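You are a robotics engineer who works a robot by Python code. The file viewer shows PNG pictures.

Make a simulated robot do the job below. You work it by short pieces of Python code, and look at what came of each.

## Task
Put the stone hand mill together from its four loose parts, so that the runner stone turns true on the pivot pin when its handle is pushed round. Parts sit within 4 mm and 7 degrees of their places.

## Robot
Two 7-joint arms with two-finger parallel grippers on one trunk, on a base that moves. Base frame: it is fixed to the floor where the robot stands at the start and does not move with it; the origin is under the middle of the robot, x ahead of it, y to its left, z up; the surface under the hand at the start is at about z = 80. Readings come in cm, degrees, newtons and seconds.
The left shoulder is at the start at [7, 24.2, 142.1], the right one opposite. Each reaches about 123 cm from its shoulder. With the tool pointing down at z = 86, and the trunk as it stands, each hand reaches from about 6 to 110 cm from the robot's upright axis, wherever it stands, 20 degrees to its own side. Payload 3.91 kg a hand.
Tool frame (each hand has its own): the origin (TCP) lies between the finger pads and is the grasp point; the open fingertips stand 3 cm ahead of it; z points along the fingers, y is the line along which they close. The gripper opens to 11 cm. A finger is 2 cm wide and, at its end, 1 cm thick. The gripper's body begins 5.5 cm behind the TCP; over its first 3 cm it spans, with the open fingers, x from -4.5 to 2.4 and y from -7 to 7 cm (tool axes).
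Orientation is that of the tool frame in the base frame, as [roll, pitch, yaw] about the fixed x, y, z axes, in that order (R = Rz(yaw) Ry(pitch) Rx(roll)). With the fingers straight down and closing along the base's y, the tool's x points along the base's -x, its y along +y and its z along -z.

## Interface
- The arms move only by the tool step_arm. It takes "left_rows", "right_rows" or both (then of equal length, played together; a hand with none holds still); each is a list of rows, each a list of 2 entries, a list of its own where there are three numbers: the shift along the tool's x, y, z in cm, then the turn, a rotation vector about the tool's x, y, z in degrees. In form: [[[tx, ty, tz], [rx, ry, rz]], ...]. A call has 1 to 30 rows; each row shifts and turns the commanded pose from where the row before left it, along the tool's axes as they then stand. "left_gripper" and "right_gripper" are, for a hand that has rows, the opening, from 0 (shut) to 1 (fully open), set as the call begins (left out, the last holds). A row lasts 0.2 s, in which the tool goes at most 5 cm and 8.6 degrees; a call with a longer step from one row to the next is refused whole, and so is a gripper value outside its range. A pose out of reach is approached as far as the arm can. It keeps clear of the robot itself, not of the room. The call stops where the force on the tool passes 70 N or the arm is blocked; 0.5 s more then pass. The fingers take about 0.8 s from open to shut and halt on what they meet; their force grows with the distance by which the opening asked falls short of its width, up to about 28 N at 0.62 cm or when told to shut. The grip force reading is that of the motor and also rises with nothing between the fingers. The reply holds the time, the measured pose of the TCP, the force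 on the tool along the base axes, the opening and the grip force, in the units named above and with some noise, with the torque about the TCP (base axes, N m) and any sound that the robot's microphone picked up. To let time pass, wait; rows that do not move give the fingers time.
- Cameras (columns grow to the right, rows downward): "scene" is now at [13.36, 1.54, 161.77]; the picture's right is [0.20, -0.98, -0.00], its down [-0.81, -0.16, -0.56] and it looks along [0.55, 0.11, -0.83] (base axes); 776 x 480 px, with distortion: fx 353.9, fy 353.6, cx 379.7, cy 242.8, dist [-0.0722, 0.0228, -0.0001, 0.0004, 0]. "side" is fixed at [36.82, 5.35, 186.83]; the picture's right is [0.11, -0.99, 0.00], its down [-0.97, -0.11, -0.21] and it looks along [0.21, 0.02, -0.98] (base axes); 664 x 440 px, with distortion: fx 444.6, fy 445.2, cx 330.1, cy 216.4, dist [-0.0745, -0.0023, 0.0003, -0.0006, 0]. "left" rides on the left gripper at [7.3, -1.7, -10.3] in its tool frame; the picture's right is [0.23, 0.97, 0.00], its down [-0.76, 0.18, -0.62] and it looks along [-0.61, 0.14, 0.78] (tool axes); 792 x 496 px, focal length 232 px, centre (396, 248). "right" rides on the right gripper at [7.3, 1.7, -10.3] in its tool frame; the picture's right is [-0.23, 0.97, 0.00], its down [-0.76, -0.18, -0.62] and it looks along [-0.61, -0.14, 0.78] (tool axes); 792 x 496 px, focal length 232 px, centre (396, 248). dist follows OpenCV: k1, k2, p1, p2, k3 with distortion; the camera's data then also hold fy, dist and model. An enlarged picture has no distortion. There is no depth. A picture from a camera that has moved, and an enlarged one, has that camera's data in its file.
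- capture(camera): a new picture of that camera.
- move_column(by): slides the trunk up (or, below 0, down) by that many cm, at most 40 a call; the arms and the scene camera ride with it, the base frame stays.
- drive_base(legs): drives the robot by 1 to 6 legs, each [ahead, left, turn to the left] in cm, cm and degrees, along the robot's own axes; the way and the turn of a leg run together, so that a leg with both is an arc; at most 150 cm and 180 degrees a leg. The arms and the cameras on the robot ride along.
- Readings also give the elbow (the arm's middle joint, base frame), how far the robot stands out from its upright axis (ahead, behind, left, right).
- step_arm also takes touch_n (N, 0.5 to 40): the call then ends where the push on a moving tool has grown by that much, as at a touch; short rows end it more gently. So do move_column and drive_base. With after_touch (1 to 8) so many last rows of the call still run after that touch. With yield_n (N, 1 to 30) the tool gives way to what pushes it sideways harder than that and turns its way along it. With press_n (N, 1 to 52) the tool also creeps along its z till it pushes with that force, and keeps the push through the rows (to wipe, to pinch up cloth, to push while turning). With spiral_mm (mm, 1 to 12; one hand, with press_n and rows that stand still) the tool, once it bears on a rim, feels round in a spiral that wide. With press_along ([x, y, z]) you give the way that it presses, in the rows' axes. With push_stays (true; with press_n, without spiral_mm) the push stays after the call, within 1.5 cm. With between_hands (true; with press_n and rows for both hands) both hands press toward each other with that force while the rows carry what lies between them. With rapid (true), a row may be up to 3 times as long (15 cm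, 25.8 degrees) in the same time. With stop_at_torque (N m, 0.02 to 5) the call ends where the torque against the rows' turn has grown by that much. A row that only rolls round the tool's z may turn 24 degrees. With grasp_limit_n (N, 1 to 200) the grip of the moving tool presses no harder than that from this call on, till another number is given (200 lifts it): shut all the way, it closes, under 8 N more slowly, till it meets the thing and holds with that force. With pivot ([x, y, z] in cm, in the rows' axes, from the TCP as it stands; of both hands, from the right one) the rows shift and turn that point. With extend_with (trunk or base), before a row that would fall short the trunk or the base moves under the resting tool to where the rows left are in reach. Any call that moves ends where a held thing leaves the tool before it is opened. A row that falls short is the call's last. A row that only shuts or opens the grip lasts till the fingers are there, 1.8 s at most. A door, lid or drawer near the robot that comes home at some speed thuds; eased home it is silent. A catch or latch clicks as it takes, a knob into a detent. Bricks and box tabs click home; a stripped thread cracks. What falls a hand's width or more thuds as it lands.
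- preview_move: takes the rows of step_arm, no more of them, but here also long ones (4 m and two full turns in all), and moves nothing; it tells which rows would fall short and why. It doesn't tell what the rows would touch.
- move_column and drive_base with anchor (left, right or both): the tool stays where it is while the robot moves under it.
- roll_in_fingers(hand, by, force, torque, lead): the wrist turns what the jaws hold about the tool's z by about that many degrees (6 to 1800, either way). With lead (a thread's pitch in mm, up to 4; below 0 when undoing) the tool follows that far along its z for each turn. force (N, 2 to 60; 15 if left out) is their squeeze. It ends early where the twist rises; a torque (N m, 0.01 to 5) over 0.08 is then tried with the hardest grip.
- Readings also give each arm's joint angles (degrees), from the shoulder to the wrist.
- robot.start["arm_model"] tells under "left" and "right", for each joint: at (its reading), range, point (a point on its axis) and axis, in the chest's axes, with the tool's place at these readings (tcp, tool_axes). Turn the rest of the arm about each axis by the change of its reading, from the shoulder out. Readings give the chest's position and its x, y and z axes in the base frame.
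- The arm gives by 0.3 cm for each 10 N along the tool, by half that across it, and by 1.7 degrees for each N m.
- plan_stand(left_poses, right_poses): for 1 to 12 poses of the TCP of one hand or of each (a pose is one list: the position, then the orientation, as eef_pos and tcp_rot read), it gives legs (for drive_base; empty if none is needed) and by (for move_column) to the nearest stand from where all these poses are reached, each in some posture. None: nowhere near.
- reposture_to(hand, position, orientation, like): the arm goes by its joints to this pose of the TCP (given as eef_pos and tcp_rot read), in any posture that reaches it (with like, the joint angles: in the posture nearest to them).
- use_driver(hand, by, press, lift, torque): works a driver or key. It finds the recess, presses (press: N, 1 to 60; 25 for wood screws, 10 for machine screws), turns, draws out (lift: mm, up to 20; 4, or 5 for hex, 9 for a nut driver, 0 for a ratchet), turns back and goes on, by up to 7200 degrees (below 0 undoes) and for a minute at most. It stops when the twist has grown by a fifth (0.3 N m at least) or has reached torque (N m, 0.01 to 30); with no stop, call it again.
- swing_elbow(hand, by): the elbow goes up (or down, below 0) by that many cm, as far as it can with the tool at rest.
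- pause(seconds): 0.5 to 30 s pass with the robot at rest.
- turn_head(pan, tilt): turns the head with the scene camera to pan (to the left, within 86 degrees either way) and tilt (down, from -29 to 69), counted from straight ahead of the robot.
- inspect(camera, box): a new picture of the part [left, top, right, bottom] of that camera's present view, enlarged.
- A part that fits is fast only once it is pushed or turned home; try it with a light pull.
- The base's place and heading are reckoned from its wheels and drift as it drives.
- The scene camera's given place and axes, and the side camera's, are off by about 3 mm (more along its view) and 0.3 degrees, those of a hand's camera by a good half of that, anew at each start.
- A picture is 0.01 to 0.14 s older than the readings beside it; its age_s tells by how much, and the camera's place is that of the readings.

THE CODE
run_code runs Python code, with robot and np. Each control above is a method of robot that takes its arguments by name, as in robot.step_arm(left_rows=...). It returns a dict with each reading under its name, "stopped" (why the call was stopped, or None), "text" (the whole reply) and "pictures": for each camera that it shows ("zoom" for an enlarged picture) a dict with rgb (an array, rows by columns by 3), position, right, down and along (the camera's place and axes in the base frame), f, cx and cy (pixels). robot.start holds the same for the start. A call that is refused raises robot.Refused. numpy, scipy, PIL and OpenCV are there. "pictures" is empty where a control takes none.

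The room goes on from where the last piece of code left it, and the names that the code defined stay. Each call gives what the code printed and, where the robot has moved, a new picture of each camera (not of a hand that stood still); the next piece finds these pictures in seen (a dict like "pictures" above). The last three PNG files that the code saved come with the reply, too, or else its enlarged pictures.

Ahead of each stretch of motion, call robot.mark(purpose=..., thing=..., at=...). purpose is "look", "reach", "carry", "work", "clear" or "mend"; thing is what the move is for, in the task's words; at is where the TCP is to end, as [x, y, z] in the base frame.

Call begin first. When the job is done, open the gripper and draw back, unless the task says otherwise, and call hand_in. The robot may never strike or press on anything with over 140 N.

Request:
begin()

```text
The code runs in /workdir/runs/start0.
clock: 0.0
left_eef_pos: [73.34, 37.58, 107.67]
left_tcp_rot: [179.9, -0.1, -180.0]
left_force: [0.4, 0.0, 0.0]
left_torque: [0.01, 0.0, 0.02]
left_finger_gap: 11.0
left_grip_force: 0.2
left_joint angles: [42.4, 53.4, -43.4, 106.6, 65.7, -101.5, 39.4]
left_elbow: [31.92, 66.12, 118.65]
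right_eef_pos: [60.83, -20.26, 108.78]
right_tcp_rot: [179.9, 0.0, -179.9]
right_force: [-1.1, 0.0, -0.1]
right_torque: [0.0, -0.03, 0.01]
right_finger_gap: 10.99
right_grip_force: 0.0
right_joint angles: [45.6, 48.5, -54.5, 125.1, 66.0, -104.7, 64.3]
right_elbow: [35.75, -62.65, 117.09]
trunk travel left (down, up): [-86.6, 7.4]
robot x, y, heading: [-0.06, 0.1, -0.1]
stands out: [79.4, 27.0, 76.2, 72.0]
chest position: [1.15, 0.13, 141.98]
chest axes: [[1.0, 0.0, -0.0083], [0.0, 1.0, -0.0008], [0.0083, 0.0008, 1.0]]
head pan, tilt: [11.4, 55.6]
at 0 s; pictures: scene, right, left, side
```

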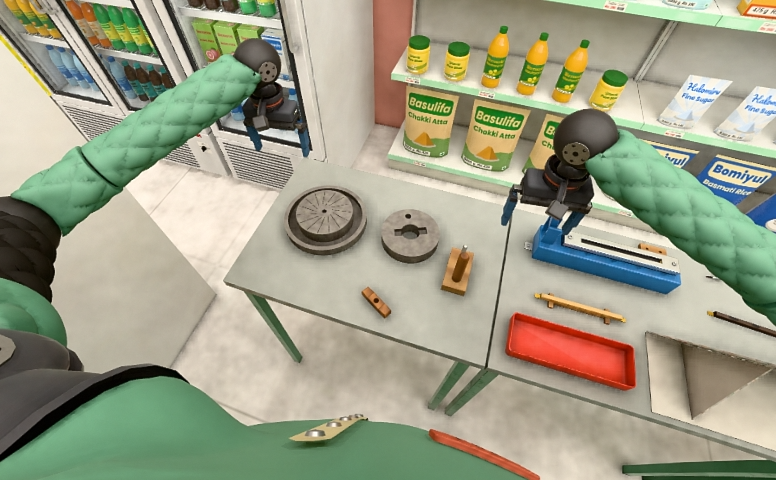

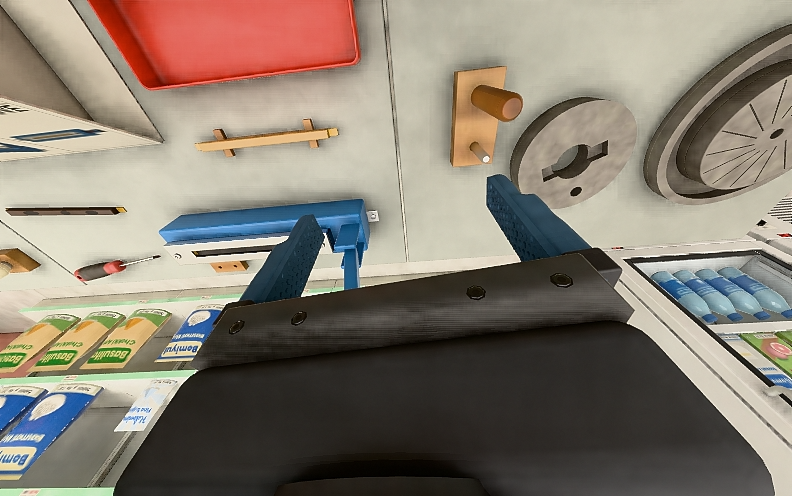

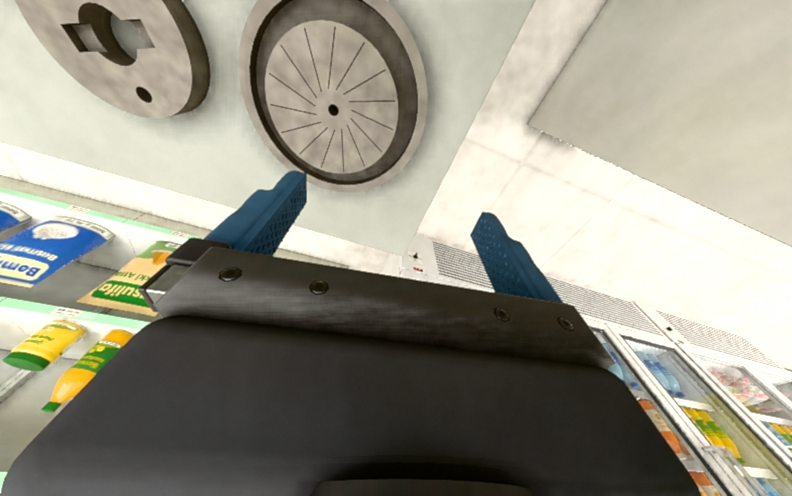

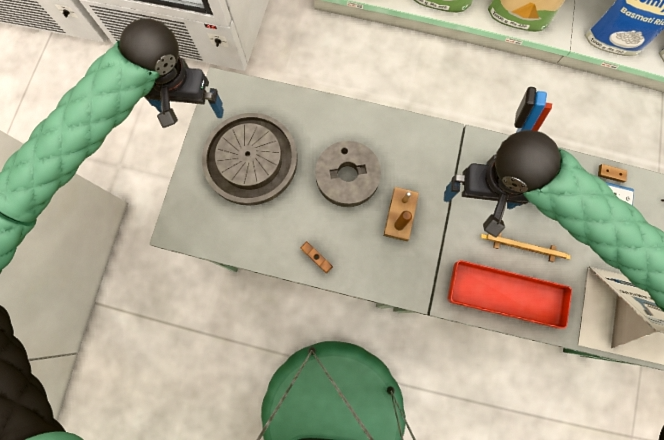

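```python
from PIL import Image
import json
print(robot.start.keys())
for k,v in robot.start['pictures'].items():
    print(k,{a:b for a,b in v.items() if a!='rgb'})
Z={}
def zoom(cam,box,name):
    r=robot.inspect(camera=cam,box=box)
    p=r['pictures']['zoom']; Z[name]=p
    Image.fromarray(p['rgb']).save(name+'.png')
    print(name,p['rgb'].shape,{a:b for a,b in p.items() if a!='rgb'})
    return p
zoom('side',[195,100,315,215],'s_bed')
zoom('side',[305,130,430,250],'s_run')
zoom('side',[285,225,350,285],'s_rynd')
```

```text
dict_keys(['stopped', 'text', 'clock', 'left_eef_pos', 'left_tcp_rot', 'left_force', 'left_torque', 'left_finger_gap', 'left_grip_force', 'left_joint angles', 'left_elbow', 'right_eef_pos', 'right_tcp_rot', 'right_force', 'right_torque', 'right_finger_gap', 'right_grip_force', 'right_joint angles', 'right_elbow', 'trunk travel left (down, up)', 'robot x, y, heading', 'stands out', 'chest position', 'chest axes', 'head pan, tilt', 'pictures', 'arm_model'])
scene {'position': array([ 13.36,   1.54, 161.77]), 'right': array([ 1.981e-01, -9.802e-01, -9.000e-04]), 'down': array([-0.8131, -0.1638, -0.5585]), 'along': array([ 0.5473,  0.1114, -0.8295]), 'f': 353.9, 'cx': 379.7, 'cy': 242.8, 'fy': 353.6, 'dist': array([-0.0722,  0.0228, -0.0001,  0.0004,  0.    ]), 'model': 'radial', 'age_s': 0.027}
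right {'position': array([ 53.56, -18.58, 119.32]), 'right': array([2.264e-01, 9.741e-01, 3.000e-04]), 'down': array([ 0.762 , -0.1774,  0.6228]), 'along': array([ 0.6067, -0.1408, -0.7824]), 'f': 232.4, 'cx': 396.0, 'cy': 248.0, 'age_s': 0.046}
left {'position': array([ 66.06,  35.86, 118.04]), 'right': array([-2.244e-01,  9.745e-01,  3.000e-04]), 'down': array([0.7633, 0.1756, 0.6217]), 'along': array([ 0.6057,  0.1397, -0.7833]), 'f': 232.4, 'cx': 396.0, 'cy': 248.0, 'age_s': 0.05}
side {'position': array([ 36.82,   5.35, 186.83]), 'right': array([ 0.1131, -0.9936,  0.    ]), 'down': array([-0.9704, -0.1104, -0.2146]), 'along': array([ 0.2132,  0.0243, -0.9767]), 'f': 444.6, 'cx': 330.1, 'cy': 216.4, 'fy': 445.2, 'dist': array([-0.0745, -0.0023,  0.0003, -0.0006,  0.    ]), 'model': 'radial', 'age_s': 0.041}
s_bed (441, 664, 3) {'position': array([ 36.82,   5.35, 186.83]), 'right': array([ 0.1131, -0.9936,  0.    ]), 'down': array([-0.9704, -0.1104, -0.2146]), 'along': array([ 0.2132,  0.0243, -0.9767]), 'f': 1684.7, 'cx': 619.6, 'cy': 445.8, 'age_s': 0.041}
s_run (441, 664, 3) {'position': array([ 36.82,   5.35, 186.83]), 'right': array([ 0.1131, -0.9936,  0.    ]), 'down': array([-0.9704, -0.1104, -0.2146]), 'along': array([ 0.2132,  0.0243, -0.9767]), 'f': 1624.2, 'cx': 194.0, 'cy': 317.2, 'age_s': 0.041}
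s_rynd (441, 664, 3) {'position': array([ 36.82,   5.35, 186.83]), 'right': array([ 0.1131, -0.9936,  0.    ]), 'down': array([-0.9704, -0.1104, -0.2146]), 'along': array([ 0.2132,  0.0243, -0.9767]), 'f': 3258.0, 'cx': 424.4, 'cy': -62.8, 'age_s': 0.041}
at 0 s; pictures: s_bed.png, s_run.png, s_rynd.png
```

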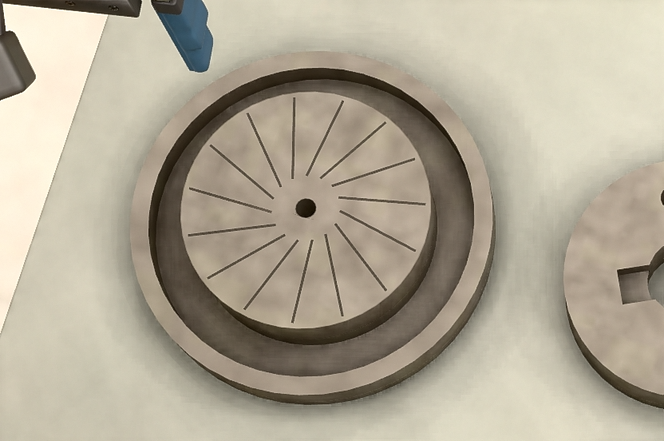

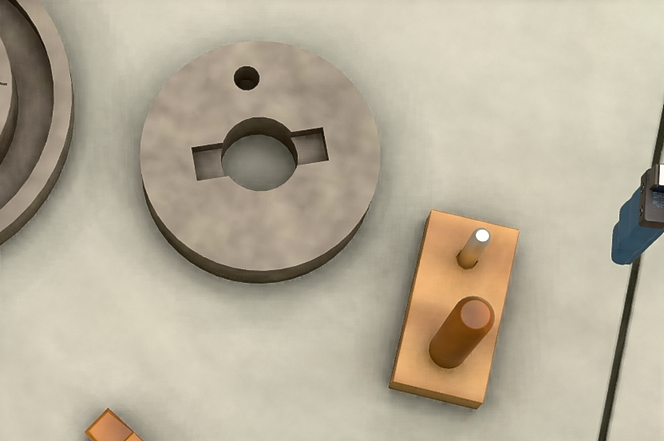

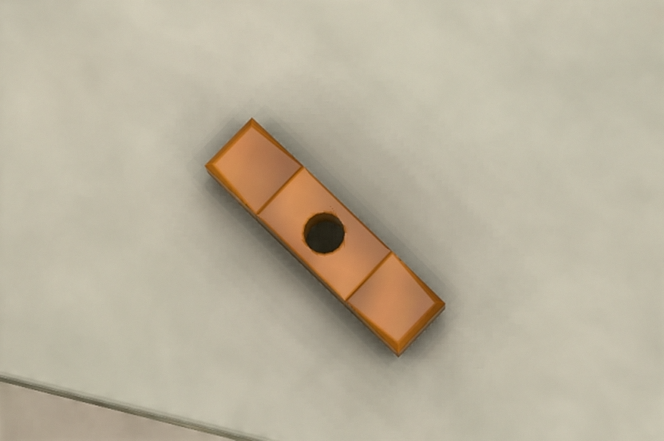

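```python
zoom('scene',[275,175,375,265],'c_bed')
zoom('scene',[372,200,492,305],'c_run')
zoom('scene',[345,275,405,328],'c_rynd')
```

```text
c_bed (481, 776, 3) {'position': array([ 13.36,   1.54, 161.77]), 'right': array([ 1.981e-01, -9.802e-01, -9.000e-04]), 'down': array([-0.8131, -0.1638, -0.5585]), 'along': array([ 0.5473,  0.1114, -0.8295]), 'f': 1873.6, 'cx': 680.2, 'cy': 362.6, 'age_s': 0.027}
c_run (481, 776, 3) {'position': array([ 13.36,   1.54, 161.77]), 'right': array([ 1.981e-01, -9.802e-01, -9.000e-04]), 'down': array([-0.8131, -0.1638, -0.5585]), 'along': array([ 0.5473,  0.1114, -0.8295]), 'f': 1604.8, 'cx': 148.6, 'cy': 195.8, 'age_s': 0.027}
c_rynd (481, 776, 3) {'position': array([ 13.36,   1.54, 161.77]), 'right': array([ 1.981e-01, -9.802e-01, -9.000e-04]), 'down': array([-0.8131, -0.1638, -0.5585]), 'along': array([ 0.5473,  0.1114, -0.8295]), 'f': 3183.6, 'cx': 430.5, 'cy': -290.3, 'age_s': 0.027}
at 0 s; pictures: c_bed.png, c_run.png, c_rynd.png
```

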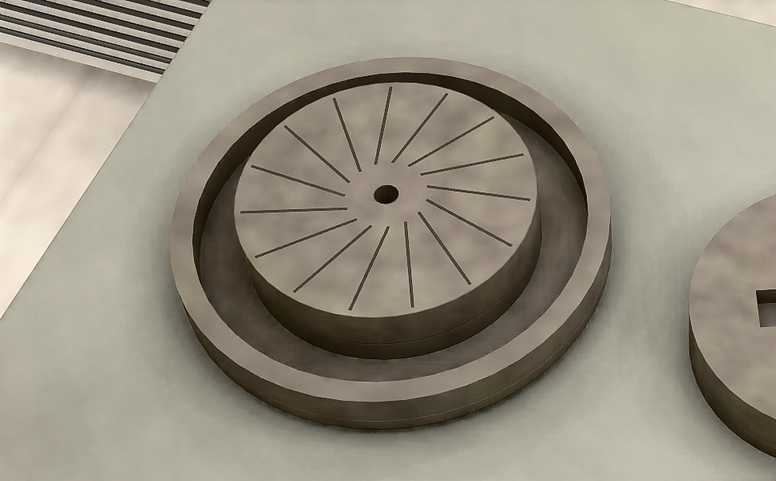

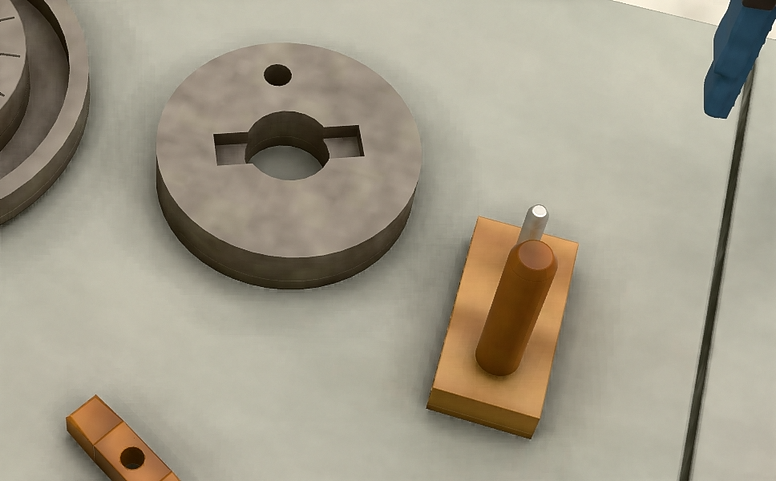

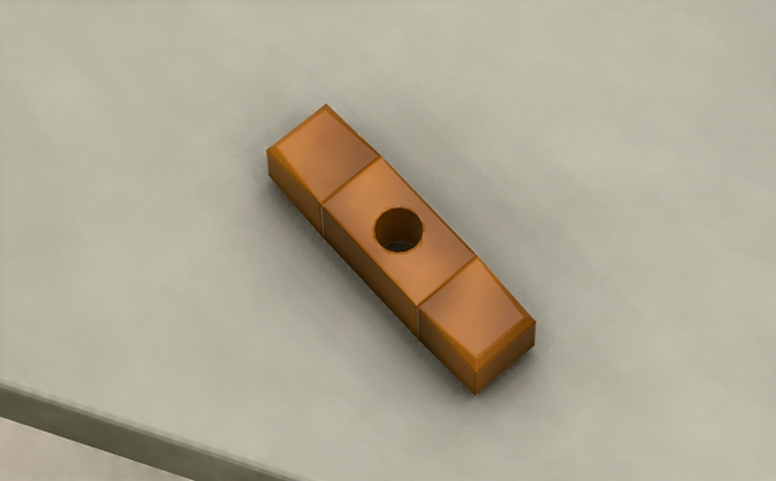

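```python
zoom('right',[430,50,550,180],'r_stand')
zoom('right',[500,85,650,220],'r_run')
zoom('left',[230,0,440,200],'l_bed')
```

```text
r_stand (496, 792, 3) {'position': array([ 53.56, -18.58, 119.32]), 'right': array([2.264e-01, 9.741e-01, 3.000e-04]), 'down': array([ 0.762 , -0.1774,  0.6228]), 'along': array([ 0.6067, -0.1408, -0.7824]), 'f': 886.5, 'cx': 37.4, 'cy': 755.4, 'age_s': 0.046}
r_run (496, 792, 3) {'position': array([ 53.56, -18.58, 119.32]), 'right': array([2.264e-01, 9.741e-01, 3.000e-04]), 'down': array([ 0.762 , -0.1774,  0.6228]), 'along': array([ 0.6067, -0.1408, -0.7824]), 'f': 853.7, 'cx': -261.7, 'cy': 598.9, 'age_s': 0.046}
l_bed (496, 792, 3) {'position': array([ 66.06,  35.86, 118.04]), 'right': array([-2.244e-01,  9.745e-01,  3.000e-04]), 'down': array([0.7633, 0.1756, 0.6217]), 'along': array([ 0.6057,  0.1397, -0.7833]), 'f': 576.2, 'cx': 547.3, 'cy': 615.0, 'age_s': 0.05}
at 0 s; pictures: r_stand.png, r_run.png, l_bed.png
```

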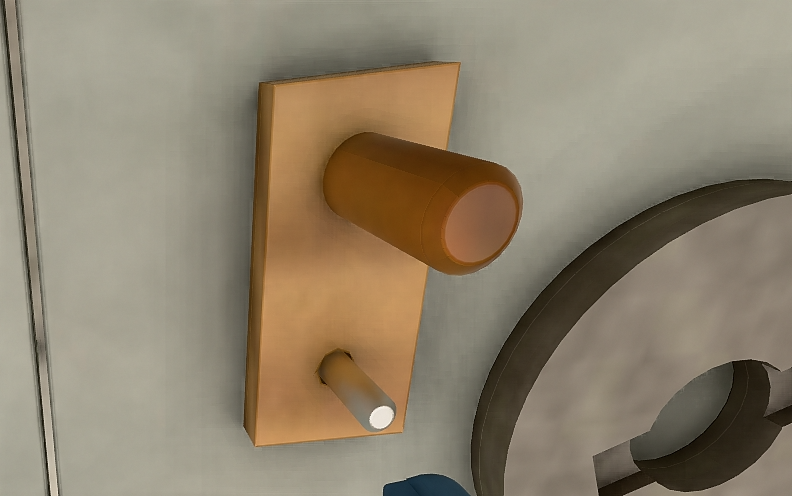

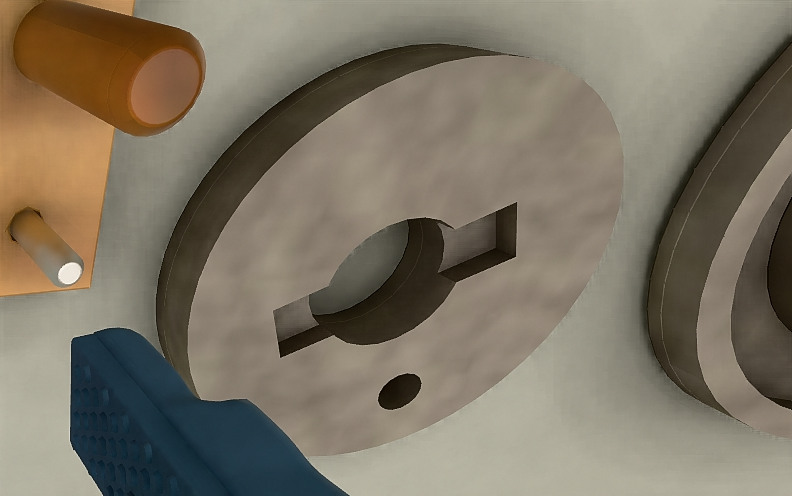

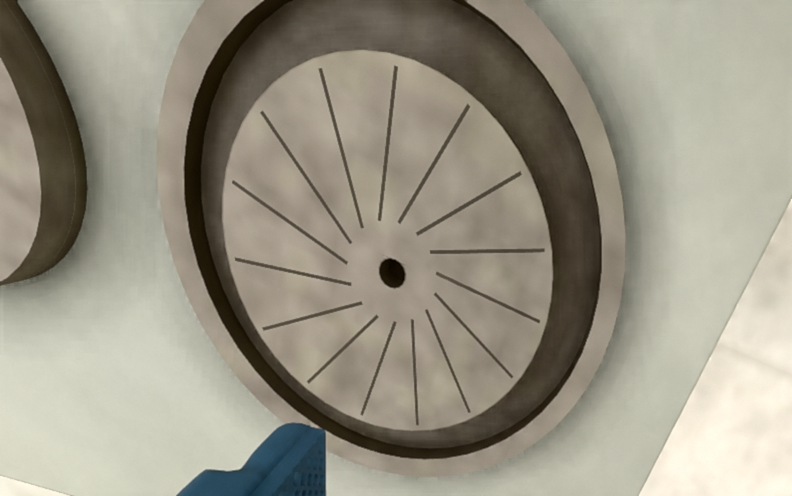

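```python
import cv2
from scipy.spatial.transform import Rotation as Rot
def ray(p,u,v):
    if 'dist' in p and p.get('dist') is not None:
        K=np.array([[p['f'],0,p['cx']],[0,p.get('fy',p['f']),p['cy']],[0,0,1]])
        x,y=cv2.undistortPoints(np.array([[[u,v]]],float),K,np.array(p['dist']))[0,0]
    else:
        x=(u-p['cx'])/p['f']; y=(v-p['cy'])/p['f']
    d=np.array(p['along'])+x*np.array(p['right'])+y*np.array(p['down'])
    return np.array(p['position'],float),d/np.linalg.norm(d)
def onz(p,u,v,z):
    o,d=ray(p,u,v); return o+d*(z-o[2])/d[2]
def proj(p,X):
    X=np.atleast_2d(X)-p['position']
    x=X@p['right']/(X@p['along']); y=X@p['down']/(X@p['along'])
    if 'dist' in p and p.get('dist') is not None:
        k1,k2,p1,p2,k3=p['dist']; r2=x*x+y*y
        s=1+k1*r2+k2*r2**2+k3*r2**3
        x,y=x*s+2*p1*x*y+p2*(r2+2*x*x), y*s+p1*(r2+2*y*y)+2*p2*x*y
    return np.squeeze(np.stack([p['cx']+p['f']*x,p['cy']+p.get('fy',p['f'])*y],-1))
def tri(obs,verbose=True):
    A=np.zeros((3,3));b=np.zeros(3);R=[]
    for p,u,v in obs:
        if isinstance(p,str): p=Z[p]
        o,d=ray(p,u,v);M=np.eye(3)-np.outer(d,d);A+=M;b+=M@o;R.append((o,M))
    X=np.linalg.solve(A,b)
    return X.round(2),[round(float(np.linalg.norm(M@(X-o))),2) for o,M in R]
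print('bed hole',tri([('s_bed',305.5,208),('c_bed',386,194),('l_bed',392,272.5)]))
print('pin top',tri([('s_run',482.5,235.5),('c_run',539.5,211.5),('r_stand',381.5,417.5)]))
print('handle top',tri([('s_run',477,314),('c_run',536,256),('r_stand',480,223)]))
print('runner hole',tri([('s_run',246.5,77.5),('c_run',278,74.5),('r_run',399.5,391.5)]))
print('slot a',tri([('s_run',192,147.5),('c_run',213.5,134),('r_run',516.5,257)]))
print('slot b',tri([('s_run',197.5,180.5),('c_run',218,165.5),('r_run',517,202)]))
print('slot c',tri([('s_run',323.5,127.5),('c_run',359,125),('r_run',280.5,357)]))
print('slot d',tri([('s_run',328.5,160.5),('c_run',364,155.5),('r_run',274,311)]))
print('rynd hole',tri([('s_rynd',324,233),('c_rynd',399,230)]))
print('stand',tri([('s_run',431,210),('c_run',478,216),('r_stand',402,432)]))
print('stand',tri([('s_run',519,229.5),('c_run',578,243),('r_stand',256,446)]))
print('stand',tri([('s_run',392,381),('c_run',433,388),('r_stand',460,63)]))
print('stand',tri([('s_run',483,401),('c_run',540,418),('r_stand',274,83)]))
zoom('scene',[435,235,495,300],'c_stand')
zoom('side',[375,175,435,245],'s_stand')
zoom('left',[40,0,230,130],'l_run')
```

```text
bed hole (array([72.22, 29.45, 84.39]), [0.32, 0.26, 0.22])
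pin top (array([65.52, -9.6 , 88.3 ]), [0.07, 0.45, 0.4])
handle top (array([59.15, -8.81, 93.48]), [0.12, 0.45, 0.39])
runner hole (array([75.99,  6.21, 83.62]), [0.16, 0.53, 0.38])
slot a (array([70.69,  9.32, 83.67]), [0.12, 0.55, 0.43])
slot b (array([68.45,  8.68, 83.64]), [0.14, 0.55, 0.42])
slot c (array([73.08,  0.77, 83.63]), [0.13, 0.51, 0.39])
slot d (array([70.87,  0.21, 83.6 ]), [0.09, 0.49, 0.4])
rynd hole (array([49.85, 10.02, 80.25]), [0.13, 0.13])
stand (array([68.65, -6.97, 82.35]), [0.05, 0.44, 0.4])
stand (array([ 67.99, -12.89,  82.19]), [0.08, 0.43, 0.39])
stand (array([56.8 , -5.42, 82.22]), [0.08, 0.48, 0.41])
stand (array([ 56.07, -11.39,  82.19]), [0.16, 0.41, 0.33])
c_stand (481, 776, 3) {'position': array([ 13.36,   1.54, 161.77]), 'right': array([ 1.981e-01, -9.802e-01, -9.000e-04]), 'down': array([-0.8131, -0.1638, -0.5585]), 'along': array([ 0.5473,  0.1114, -0.8295]), 'f': 2593.3, 'cx': -241.2, 'cy': 57.2, 'age_s': 0.027}
s_stand (441, 664, 3) {'position': array([ 36.82,   5.35, 186.83]), 'right': array([ 0.1131, -0.9936,  0.    ]), 'down': array([-0.9704, -0.1104, -0.2146]), 'along': array([ 0.2132,  0.0243, -0.9767]), 'f': 2787.3, 'cx': -139.6, 'cy': 260.6, 'age_s': 0.041}
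l_run (496, 792, 3) {'position': array([ 66.06,  35.86, 118.04]), 'right': array([-2.244e-01,  9.745e-01,  3.000e-04]), 'down': array([0.7633, 0.1756, 0.6217]), 'along': array([ 0.6057,  0.1397, -0.7833]), 'f': 886.5, 'cx': 1391.8, 'cy': 946.2, 'age_s': 0.05}
at 0 s; pictures: c_stand.png, s_stand.png, l_run.png
```

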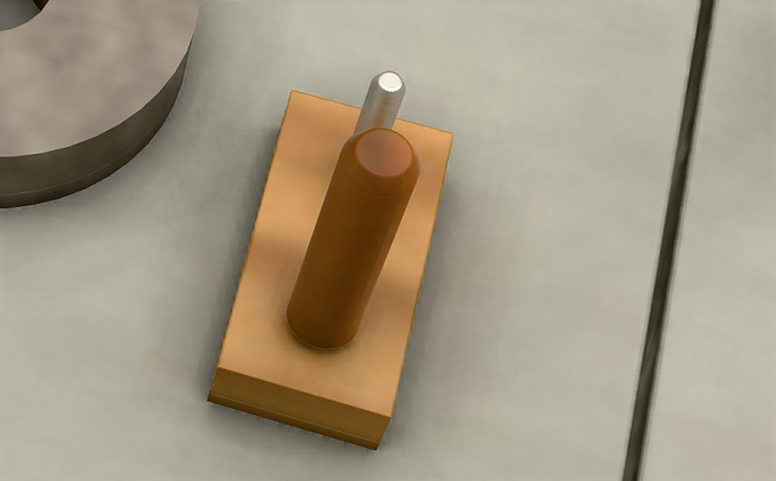

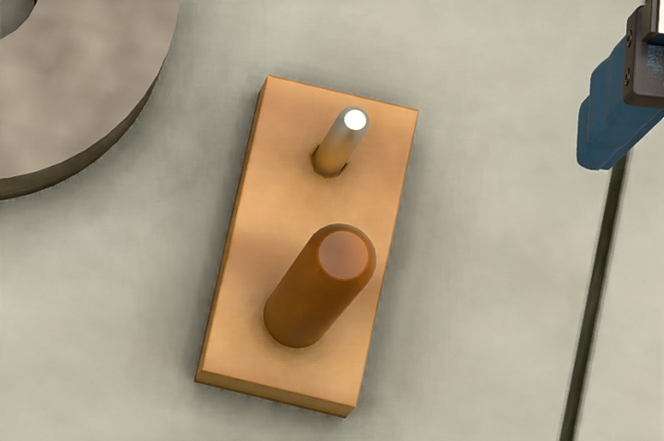

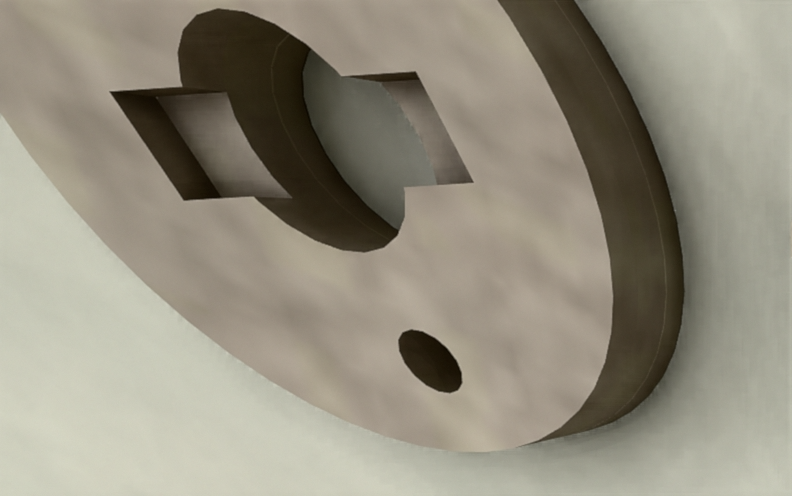

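```python
from scipy.optimize import least_squares
camof=lambda n:{'s':'side','c':'scene','l':'left','r':'right'}[n[0]]
OBS={
'bedhole':[('s_bed',305.5,208),('c_bed',386,194),('l_bed',392,272.5)],
'pintop':[('s_run',482.5,235.5),('c_run',539.5,211.5),('r_stand',381.5,417.5),('s_stand',355.5,119.5),('c_stand',390,81.5)],
'htop':[('s_run',477,314),('c_run',536,256),('r_stand',480,223),('s_stand',343,254.5),('c_stand',384,153.5)],
'rhole':[('s_run',246.5,77.5),('c_run',278,74.5),('r_run',399.5,391.5),('l_run',430.5,361)],
'a':[('s_run',192,147.5),('c_run',213.5,134),('r_run',516.5,257),('l_run',473,182)],
'b':[('s_run',197.5,180.5),('c_run',218,165.5),('r_run',517,202),('l_run',416,72)],
'c':[('s_run',323.5,127.5),('c_run',359,125),('r_run',280.5,357),('l_run',185,200)],
'd':[('s_run',328.5,160.5),('c_run',364,155.5),('r_run',274,311),('l_run',110,92)],
'rynd':[('s_rynd',324,233),('c_rynd',399,230)],
'ry1':[('s_rynd',252,118.5),('c_rynd',326.5,104)],
'ry2':[('s_rynd',205.5,166),('c_rynd',266.5,151)],
'ry3':[('s_rynd',445,305),('c_rynd',536,322)],
'st1':[('s_stand',268,75.5),('c_stand',292,91),('r_stand',402,432)],
'st2':[('s_stand',418.5,110),('c_stand',453,134),('r_stand',256,446)],
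'st3':[('s_stand',201,371),('c_stand',217,367),('r_stand',460,63)],
'st4':[('s_stand',356,406),('c_stand',391,418),('r_stand',274,83)],
}
# groove outer ends
gs=[(294,98),(342.5,101),(385.5,123),(414.5,159),(424.5,204),(415.5,251),(386,290.5),(342.5,316.5),(292.5,322.5),(244.5,309),(207.5,277.5),(188,235),(189.5,188.5),(210.5,145.5),(248,113.5)]
gc=[(390.5,87),(446.5,94),(494,117),(523,155),(529.5,200),(511.5,246),(469.5,284.5),(412.5,307),(350.5,310),(294,292.5),(256,257.5),(241,212.5),(252,166),(285.5,126),(334.5,98.5)]
gl=[(396,67),(468.5,105),(521,173),(544,250),(539,321),(512,377),(469,412),(417.5,424),(362,414),(308,382),(263,329),(235,259),(233,181),(262,112),(320.5,68.5)]
pl=np.array([onz(Z['l_bed'],u,v,84.3) for u,v in gl])
for i,(a,b) in enumerate(zip(gs,gc)):
    X=onz(Z['s_bed'],*a,84.3); j=np.argmin(np.linalg.norm(pl-X,axis=1))
    OBS['g%d'%i]=[('s_bed',*a),('c_bed',*b),('l_bed',*gl[j])]
cams=['side','scene','left','right']
def adj(p,d):
    q=dict(p);R=Rot.from_rotvec(np.radians(d[3:])).as_matrix()
    q['position']=p['position']+d[:3]
    for k in('right','down','along'): q[k]=R@p[k]
    return q
names=list(OBS)
X0=np.array([tri(OBS[n])[0] for n in names])
def res(x):
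    D={c:x[6*i:6*i+6] for i,c in enumerate(cams)};X=x[24:].reshape(-1,3);r=[]
    for c in cams:
        s=1 if c in('side','scene') else .6
        r+=list(D[c][:3]/(.25*s))+list(D[c][3:]/(.25*s))
    for n,P in zip(names,X):
        for im,u,v in OBS[n]:
            r+=list((proj(adj(Z[im],D[camof(im)]),P)-[u,v])/1.0)
    return np.array(r)
s=least_squares(res,np.r_[np.zeros(24),X0.ravel()],loss='soft_l1')
D={c:s.x[6*i:6*i+6] for i,c in enumerate(cams)}
for c in cams: print(c,D[c].round(2))
PT=dict(zip(names,s.x[24:].reshape(-1,3)))
cov=np.linalg.inv(s.jac.T@s.jac); sd=np.sqrt(np.diag(cov))[24:].reshape(-1,3)
for n,e in zip(names,sd): print(n,PT[n].round(2),e.round(2))
print(np.abs(res(s.x)[24:]).max(),np.std(res(s.x)[24:]))
A={n:adj(Z[n],D[camof(n)]) for n in Z}
```

```text
side [-0.   -0.04 -0.17  0.   -0.04 -0.02]
scene [ 0.21  0.2   0.18  0.13 -0.22 -0.15]
left [ 0.01  0.05  0.09 -0.03 -0.02  0.04]
right [-0.08 -0.11 -0.09 -0.07  0.05  0.09]
bedhole [72.15 29.42 85.29] [0.15 0.15 0.24]
pintop [65.54 -9.57 88.66] [0.14 0.15 0.22]
htop [59.22 -8.76 93.74] [0.13 0.15 0.2 ]
rhole [76.04  6.19 83.81] [0.15 0.14 0.23]
a [70.8   9.32 83.83] [0.14 0.14 0.22]
b [68.56  8.69 83.8 ] [0.14 0.14 0.22]
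c [73.18  0.8  83.78] [0.15 0.15 0.23]
d [70.94  0.2  83.83] [0.15 0.15 0.23]
rynd [49.63 10.   82.35] [0.14 0.14 0.26]
ry1 [53.1  12.78 82.11] [0.14 0.14 0.26]
ry2 [51.39 14.1  82.03] [0.14 0.14 0.26]
ry3 [47.78  5.88 82.19] [0.14 0.14 0.26]
st1 [68.67 -6.98 82.7 ] [0.15 0.15 0.25]
st2 [ 67.91 -12.85  82.75] [0.16 0.16 0.27]
st3 [56.86 -5.41 82.63] [0.13 0.15 0.23]
st4 [ 56.05 -11.34  82.72] [0.14 0.16 0.24]
g0 [79.49 31.31 85.29] [0.18 0.16 0.27]
g1 [79.65 28.17 85.23] [0.17 0.15 0.26]
g2 [78.51 25.2  85.23] [0.16 0.15 0.25]
g3 [76.26 23.   85.2 ] [0.16 0.15 0.24]
g4 [73.29 21.91 85.25] [0.15 0.14 0.23]
g5 [70.13 22.1  85.2 ] [0.14 0.14 0.23]
g6 [67.34 23.58 85.19] [0.14 0.14 0.22]
g7 [65.37 26.05 85.2 ] [0.14 0.14 0.22]
g8 [64.62 29.1  85.16] [0.14 0.15 0.23]
g9 [65.12 32.22 85.19] [0.14 0.15 0.23]
g10 [66.89 34.86 85.17] [0.14 0.16 0.24]
g11 [69.54 36.55 85.23] [0.15 0.16 0.26]
g12 [72.64 36.98 85.27] [0.16 0.16 0.27]
g13 [75.71 36.13 85.23] [0.17 0.16 0.28]
g14 [78.14 34.11 85.23] [0.18 0.16 0.28]
1.6190126547862747 0.30141175831637224
at 0 s; pictures: none, as the robot has not moved
```

```python
from scipy.ndimage import map_coordinates
def fitcirc(p,c,r,z,w=0.3,angs=None,sign=0):
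    g=p['rgb'].astype(float)
    if angs is None: angs=np.arange(0,360,6)
    c=np.array(c[:2],float)
    for it in range(3):
        pts=[]
        for a in np.radians(angs):
            rr=np.linspace(r-w,r+w,61);P=np.c_[c[0]+rr*np.cos(a),c[1]+rr*np.sin(a),np.full(61,z)]
            uv=proj(p,P)
            if uv.min()<1 or uv[:,0].max()>g.shape[1]-2 or uv[:,1].max()>g.shape[0]-2: continue
            I=np.stack([map_coordinates(g[...,k],[uv[:,1],uv[:,0]],order=1) for k in range(3)],1)
            from scipy.ndimage import gaussian_filter1d
            dI=gaussian_filter1d(I,2,axis=0,order=1)
            m=np.linalg.norm(dI,axis=1) if sign==0 else sign*dI.sum(1)
            pts.append(P[np.argmax(m),:2])
        pts=np.array(pts)
        s=least_squares(lambda x:np.linalg.norm(pts-x[:2],axis=1)-x[2],[*c,r],loss='cauchy',f_scale=0.03)
        c=s.x[:2];r=s.x[2]
    return c.round(2),round(r,3),round(float(np.median(abs(s.fun))),3)
rc=(PT['a']+PT['b']+PT['c']+PT['d'])/4
print('slot centre',rc,'len',np.linalg.norm(PT['a']-PT['c']),np.linalg.norm(PT['b']-PT['d']),'w',np.linalg.norm(PT['a']-PT['b']),np.linalg.norm(PT['c']-PT['d']))
dd=(PT['a']+PT['b']-PT['c']-PT['d']);print('slot dir',np.degrees(np.arctan2(dd[1],dd[0])))
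print('hole off',PT['rhole']-rc,np.linalg.norm(PT['rhole']-rc))
for n in['s_run','c_run','r_run','l_run']:
    print(n,'outer',fitcirc(A[n],rc,7.8,83.81),'eye',fitcirc(A[n],rc,2.45,83.81),'hole',fitcirc(A[n],PT['rhole'],.8,83.81))
for n in['s_bed','c_bed','l_bed']:
    print(n,'bed',fitcirc(A[n],PT['bedhole'],7.9,85.23),'hole',fitcirc(A[n],PT['bedhole'],.62,85.23,w=.2))
for n in['s_rynd','c_rynd']:
    print(n,'hole',fitcirc(A[n],PT['rynd'],.68,82.3,w=.2))
def vert(n,uv,P):
    p=A[n];s=least_squares(lambda z:proj(p,[P[0],P[1],z[0]])-uv,[P[2]]);return s.x.round(2),s.fun.round(1)
print('stand bottom',vert('c_stand',(207.5,401),PT['st3']),vert('c_stand',(378,450),PT['st4']))
print('slot floor',vert('l_run',(155,97),PT['d']),vert('l_run',(220,197),PT['c']),vert('r_run',(496,249),PT['a']))
print('rynd bottom',vert('c_rynd',(269.5,176),PT['ry2']),vert('c_rynd',(534,346),PT['ry3']))
print('pin base',onz(A['s_stand'],329,160,82.7),onz(A['r_stand'],338,368,82.7))
print('rynd corners',[onz(A['s_rynd'],*uv,82.2).round(2) for uv in[(252,118.5),(205.5,166),(398,356),(445,305),(303,166.5),(258,214),(346,301),(392,252)]])
```

```text
slot centre [70.86955981  4.75051912 83.80849731] len 8.851320890249463 8.821537928302773 w 2.320848659261607 2.3146663685320505
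slot dir 105.61418503208542
hole off [5.17271033 1.44271438 0.0064799 ] 5.370139567214322
s_run outer (array([70.88,  4.79]), np.float64(7.97), 0.009) eye (array([70.89,  4.79]), np.float64(2.57), 0.01) hole (array([76.08,  6.24]), np.float64(0.856), 0.009)
c_run outer (array([70.88,  4.8 ]), np.float64(7.969), 0.01) eye (array([70.88,  4.8 ]), np.float64(2.575), 0.011) hole (array([76.07,  6.25]), np.float64(0.861), 0.01)
r_run outer (array([70.85,  4.71]), np.float64(7.956), 0.01) eye (array([70.85,  4.72]), np.float64(2.57), 0.011) hole (array([76.02,  6.16]), np.float64(0.859), 0.009)
l_run outer (array([70.85,  4.73]), np.float64(7.981), 0.001) eye (array([70.86,  4.74]), np.float64(2.572), 0.01) hole (array([76.05,  6.18]), np.float64(0.852), 0.001)
s_bed bed (array([72.19, 29.45]), np.float64(7.954), 0.009) hole (array([72.2 , 29.44]), np.float64(0.643), 0.007)
c_bed bed (array([72.2 , 29.45]), np.float64(7.964), 0.009) hole (array([72.2 , 29.45]), np.float64(0.65), 0.006)
l_bed bed (array([72.18, 29.4 ]), np.float64(7.949), 0.009) hole (array([72.18, 29.4 ]), np.float64(0.631), 0.006)
s_rynd hole (array([49.64, 10.02]), np.float64(0.662), 0.006)
c_rynd hole (array([49.66, 10.02]), np.float64(0.661), 0.006)
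stand bottom (array([80.11]), array([-0.9, -0.3])) (array([80.28]), array([-1.1, -0.5]))
slot floor (array([82.68]), array([-0. ,  0.2])) (array([82.78]), array([-0.1,  4.2])) (array([82.67]), array([ 0.5, -1.1]))
rynd bottom (array([80.46]), array([-0.3,  0. ])) (array([80.57]), array([0.2, 0. ]))
pin base [65.557209   -9.58740349 82.7       ] [65.56843777 -9.47224515 82.7       ]
rynd corners [array([53.08, 12.78, 82.2 ]), array([51.37, 14.08, 82.2 ]), array([45.99,  7.2 , 82.2 ]), array([47.78,  5.89, 82.2 ]), array([51.71, 10.95, 82.2 ]), array([50.01, 12.21, 82.2 ]), array([47.55,  9.06, 82.2 ]), array([49.28,  7.77, 82.2 ])]
at 0 s; pictures: none, as the robot has not moved
```

```python
zoom('right',[462,132,502,172],'r_pin')
zoom('right',[462,75,532,130],'r_handle')
zoom('scene',[357,282,397,322],'c_rynd2')
```

```text
r_pin (496, 792, 3) {'position': array([ 53.56, -18.58, 119.32]), 'right': array([2.264e-01, 9.741e-01, 3.000e-04]), 'down': array([ 0.762 , -0.1774,  0.6228]), 'along': array([ 0.6067, -0.1408, -0.7824]), 'f': 2881.2, 'cx': -670.4, 'cy': 1438.4, 'age_s': 0.046}
r_handle (496, 792, 3) {'position': array([ 53.56, -18.58, 119.32]), 'right': array([2.264e-01, 9.741e-01, 3.000e-04]), 'down': array([ 0.762 , -0.1774,  0.6228]), 'along': array([ 0.6067, -0.1408, -0.7824]), 'f': 2095.4, 'cx': -514.8, 'cy': 1560.1, 'age_s': 0.046}
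c_rynd2 (481, 776, 3) {'position': array([ 13.36,   1.54, 161.77]), 'right': array([ 1.981e-01, -9.802e-01, -9.000e-04]), 'down': array([-0.8131, -0.1638, -0.5585]), 'along': array([ 0.5473,  0.1114, -0.8295]), 'f': 4228.8, 'cx': 420.1, 'cy': -469.6, 'age_s': 0.027}
at 0 s; pictures: r_pin.png, r_handle.png, c_rynd2.png
```

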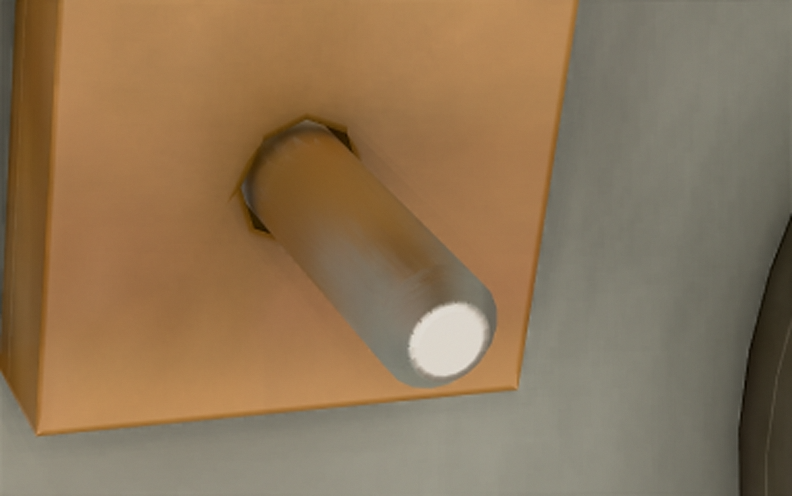

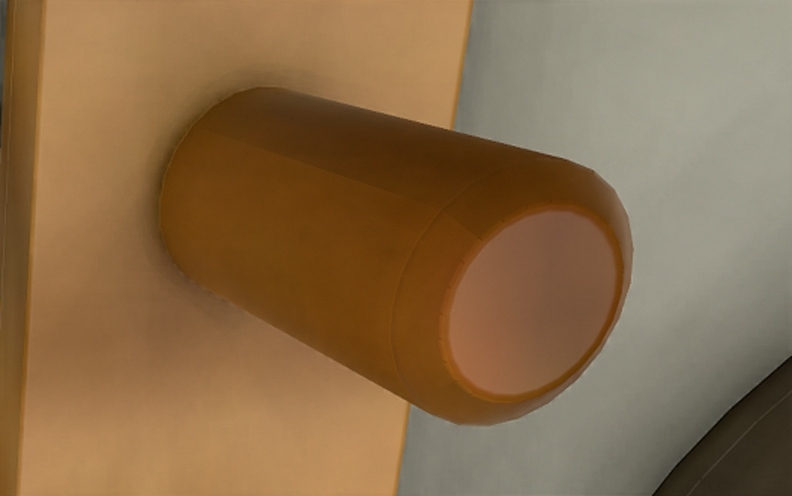

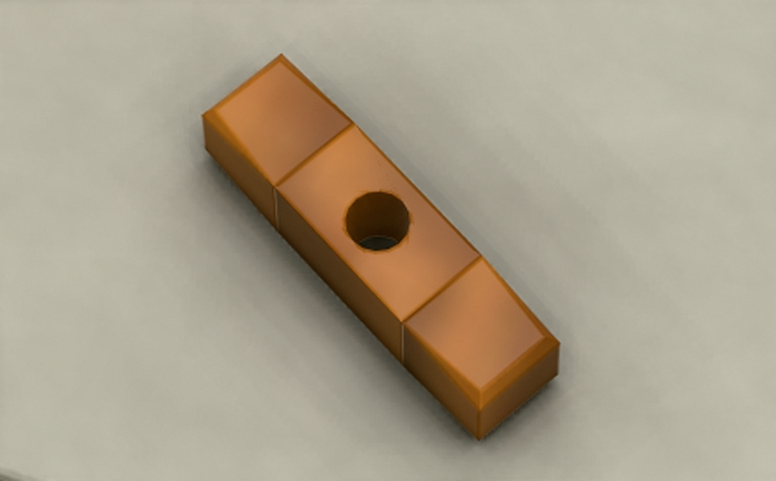

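```python
zoom('right',[470,160,630,280],'r_f1')
zoom('right',[220,200,350,315],'r_f2')
zoom('side',[430,150,520,240],'s_hand')
am=robot.start['arm_model']
for h in am:
    print(h)
    print(am[h])
# pin width
p=A['r_pin'] if 'r_pin' in A else adj(Z['r_pin'],D['right'])
A={n:adj(Z[n],D[camof(n)]) for n in Z}
def axdist(p,u,v,P):
    o,d=ray(p,u,v); n=np.cross(d,[0,0,1]);n/=np.linalg.norm(n);return float((o-P)@n)
print([round(axdist(A['r_pin'],u,v,PT['pintop']),2) for u,v in[(270,235),(380,364),(356,156),(484,285)]])
print([round(axdist(A['r_handle'],u,v,PT['htop']),2) for u,v in[(280,89),(540,155),(225,298),(420,408)]])
```

```text
r_f1 (496, 792, 3) {'position': array([ 53.56, -18.58, 119.32]), 'right': array([2.264e-01, 9.741e-01, 3.000e-04]), 'down': array([ 0.762 , -0.1774,  0.6228]), 'along': array([ 0.6067, -0.1408, -0.7824]), 'f': 960.4, 'cx': -240.5, 'cy': 363.7, 'age_s': 0.046}
r_f2 (496, 792, 3) {'position': array([ 53.56, -18.58, 119.32]), 'right': array([2.264e-01, 9.741e-01, 3.000e-04]), 'down': array([ 0.762 , -0.1774,  0.6228]), 'along': array([ 0.6067, -0.1408, -0.7824]), 'f': 1002.2, 'cx': 874.7, 'cy': 207.0, 'age_s': 0.046}
s_hand (441, 664, 3) {'position': array([ 36.82,   5.35, 186.83]), 'right': array([ 0.1131, -0.9936,  0.    ]), 'down': array([-0.9704, -0.1104, -0.2146]), 'along': array([ 0.2132,  0.0243, -0.9767]), 'f': 2143.6, 'cx': -375.8, 'cy': 325.1, 'age_s': 0.041}
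left
{'at': [42.43, 53.41, -43.42, 106.62, 65.72, -101.54, 39.37], 'range': [[-66.0, 170.0], [-23.0, 147.0], [-147.0, 147.0], [2.0, 144.0], [-164.0, 164.0], [-115.0, 115.0], [-172.0, 172.0]], 'point': [[5.82, 15.48, 0.14], [5.82, 24.14, 0.14], [12.4, 37.17, -6.93], [31.14, 66.06, -23.1], [45.58, 58.54, -21.19], [71.17, 37.41, -14.03], [71.25, 37.42, -19.53]], 'axis': [[0.0, -1.0, -0.0008], [0.7324, -0.0005, 0.6809], [-0.4059, -0.8032, 0.436], [-0.1064, -0.4323, -0.8954], [-0.7537, 0.6224, -0.2109], [-0.6349, -0.7725, -0.0108], [-0.0153, -0.0014, 0.9999]], 'slides': [False, False, False, False, False, False, False], 'tcp': [71.46, 37.44, -33.03], 'tool_axes': [[-0.9999, 0.0008, -0.0153], [0.0008, 1.0, 0.0014], [0.0153, 0.0014, -0.9999]]}
right
{'at': [45.57, 48.48, -54.53, 125.06, 66.01, -104.68, 64.34], 'range': [[-66.0, 170.0], [-23.0, 147.0], [-147.0, 147.0], [2.0, 144.0], [-164.0, 164.0], [-115.0, 115.0], [-172.0, 172.0]], 'point': [[5.82, -15.69, 0.11], [5.82, -24.36, 0.11], [13.56, -36.5, -7.37], [34.75, -62.83, -24.83], [44.62, -50.02, -22.08], [58.7, -20.43, -13.24], [58.79, -20.42, -18.74]], 'axis': [[0.0, -1.0, -0.0008], [-0.6941, 0.0005, -0.7198], [0.4772, -0.7484, -0.4607], [0.2525, -0.3853, 0.8875], [0.4149, 0.8718, 0.2605], [0.9013, -0.433, 0.0137], [0.0155, 0.0007, -0.9999]], 'slides': [False, False, False, False, False, False, False], 'tcp': [59.0, -20.42, -32.23], 'tool_axes': [[-0.9999, 0.0, -0.0155], [0.0, 1.0, 0.0007], [0.0155, 0.0007, -0.9999]]}
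[0.62, 0.62, -0.6, -0.58]
[-1.22, -1.21, 1.24, 1.26]
at 0 s; pictures: r_f1.png, r_f2.png, s_hand.png
```

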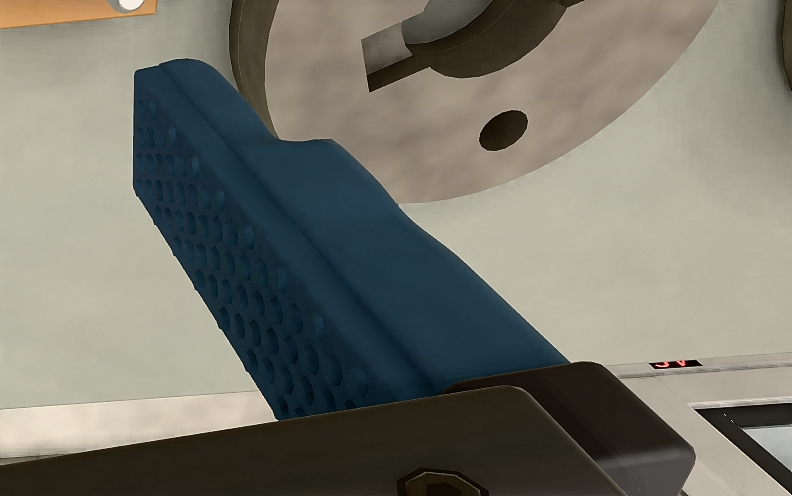

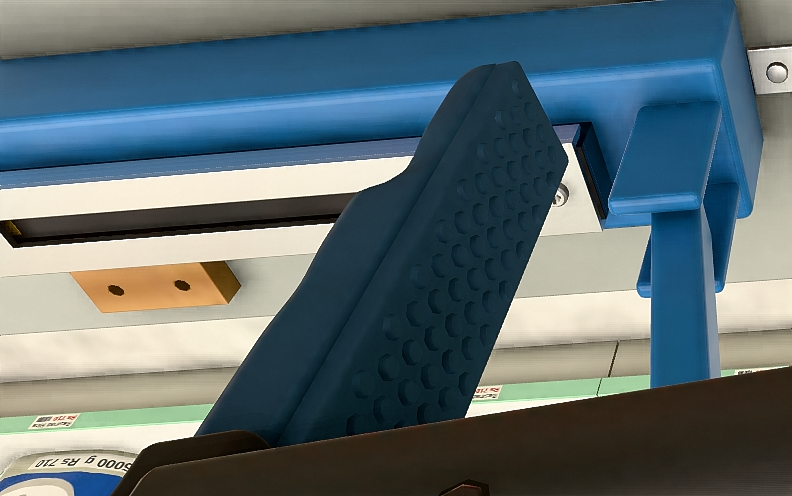

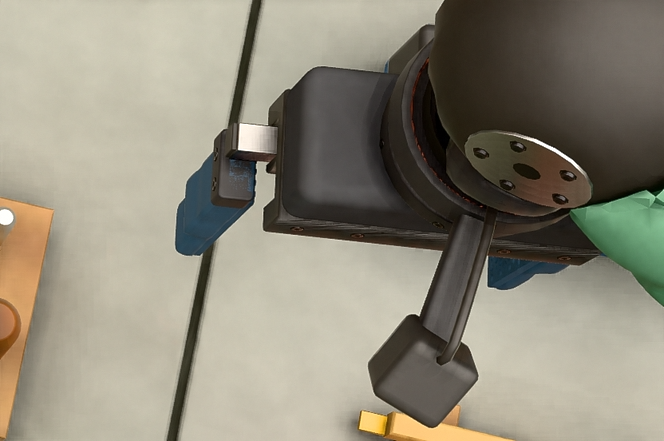

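```python
st=robot.start
def pose(r,h): return np.array(r[h+'_eef_pos'],float),Rot.from_euler('xyz',r[h+'_tcp_rot'],degrees=True)
def totool(p,r,h):
    P,R=pose(r,h);M=R.as_matrix().T;q=dict(p)
    q['position']=M@(p['position']-P)
    for k in('right','down','along'): q[k]=M@p[k]
    return q
q=totool(Z['r_f1'],st,'right');print(q['position'],q['along'])
def onplane(p,u,v,n,c):
    o,d=ray(p,u,v);n=np.array(n,float);return o+d*(c-o@n)/(d@n)
for uv in[(135,71),(160,63),(190,59),(215,72),(278,138),(330,140),(400,205),(450,250),(570,362),(440,392),(380,402)]:
    print(uv,onplane(q,*uv,[1,0,0],1.0).round(2))
for uv in[(135,71),(134,186),(280,420)]: print('pad',onplane(q,*uv,[0,1,0],5.5).round(2))
def down(yaw): return Rot.from_euler('z',yaw,degrees=True)*Rot.from_euler('xyz',[180,0,180],degrees=True)
def torows(P0,R0,poses):
    rows=[]
    for P,R in poses:
        rows.append([list(map(float,R0.inv().apply(np.array(P,float)-P0))),list(map(float,np.degrees((R0.inv()*R).as_rotvec())))]);P0,R0=np.array(P,float),R
    return rows
P,R=pose(st,'right')
for seq in ([([65.5,-9.6,88],down(20)),([72.2,29.4,92],down(40)),([65.9,3.4,100],down(100)),([65.9,3.4,83.5],down(100)),([67,28,90],down(100)),([49.6,10,95],down(52)),([49.6,10,84],down(52)),([72.2,29.4,92],down(100))],):
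    print(robot.preview_move(right_rows=torows(P,R,seq))['text'])
P,R=pose(st,'left')
print(robot.preview_move(left_rows=torows(P,R,[([68,56,106],down(0)),([65.9,3.4,100],down(-74)),([65.9,3.4,83.5],down(-74)),([67,28,90],down(-74))]))['text'])
```

```text
[  7.26705678   1.71107916 -10.53702965] [-0.60645333 -0.14322401  0.78215122]
(135, 71) [1.   5.65 2.61]
(160, 63) [1.   6.02 2.7 ]
(190, 59) [1.   6.4  2.62]
(215, 72) [1.   6.54 2.07]
(278, 138) [1.   6.54 0.04]
(330, 140) [ 1.    7.   -0.23]
(400, 205) [ 1.    7.02 -1.76]
(450, 250) [ 1.    7.03 -2.64]
(570, 362) [ 1.    7.04 -4.37]
(440, 392) [ 1.    6.   -4.47]
(380, 402) [ 1.    5.54 -4.48]
pad [1.24 5.5  2.1 ]
pad [-0.53  5.5   2.1 ]
pad [-0.58  5.5  -2.98]
right hand would fall short: row 2, 8 (row 2: the arm would meet the other arm; short by 3.3 cm and 2.0 degrees; the last pose is in reach with the trunk moved by -15.0 cm; with extend_with the robot looks for a place from which the rows are in reach)
every row is in reach
at 0 s; pictures: scene, side
```

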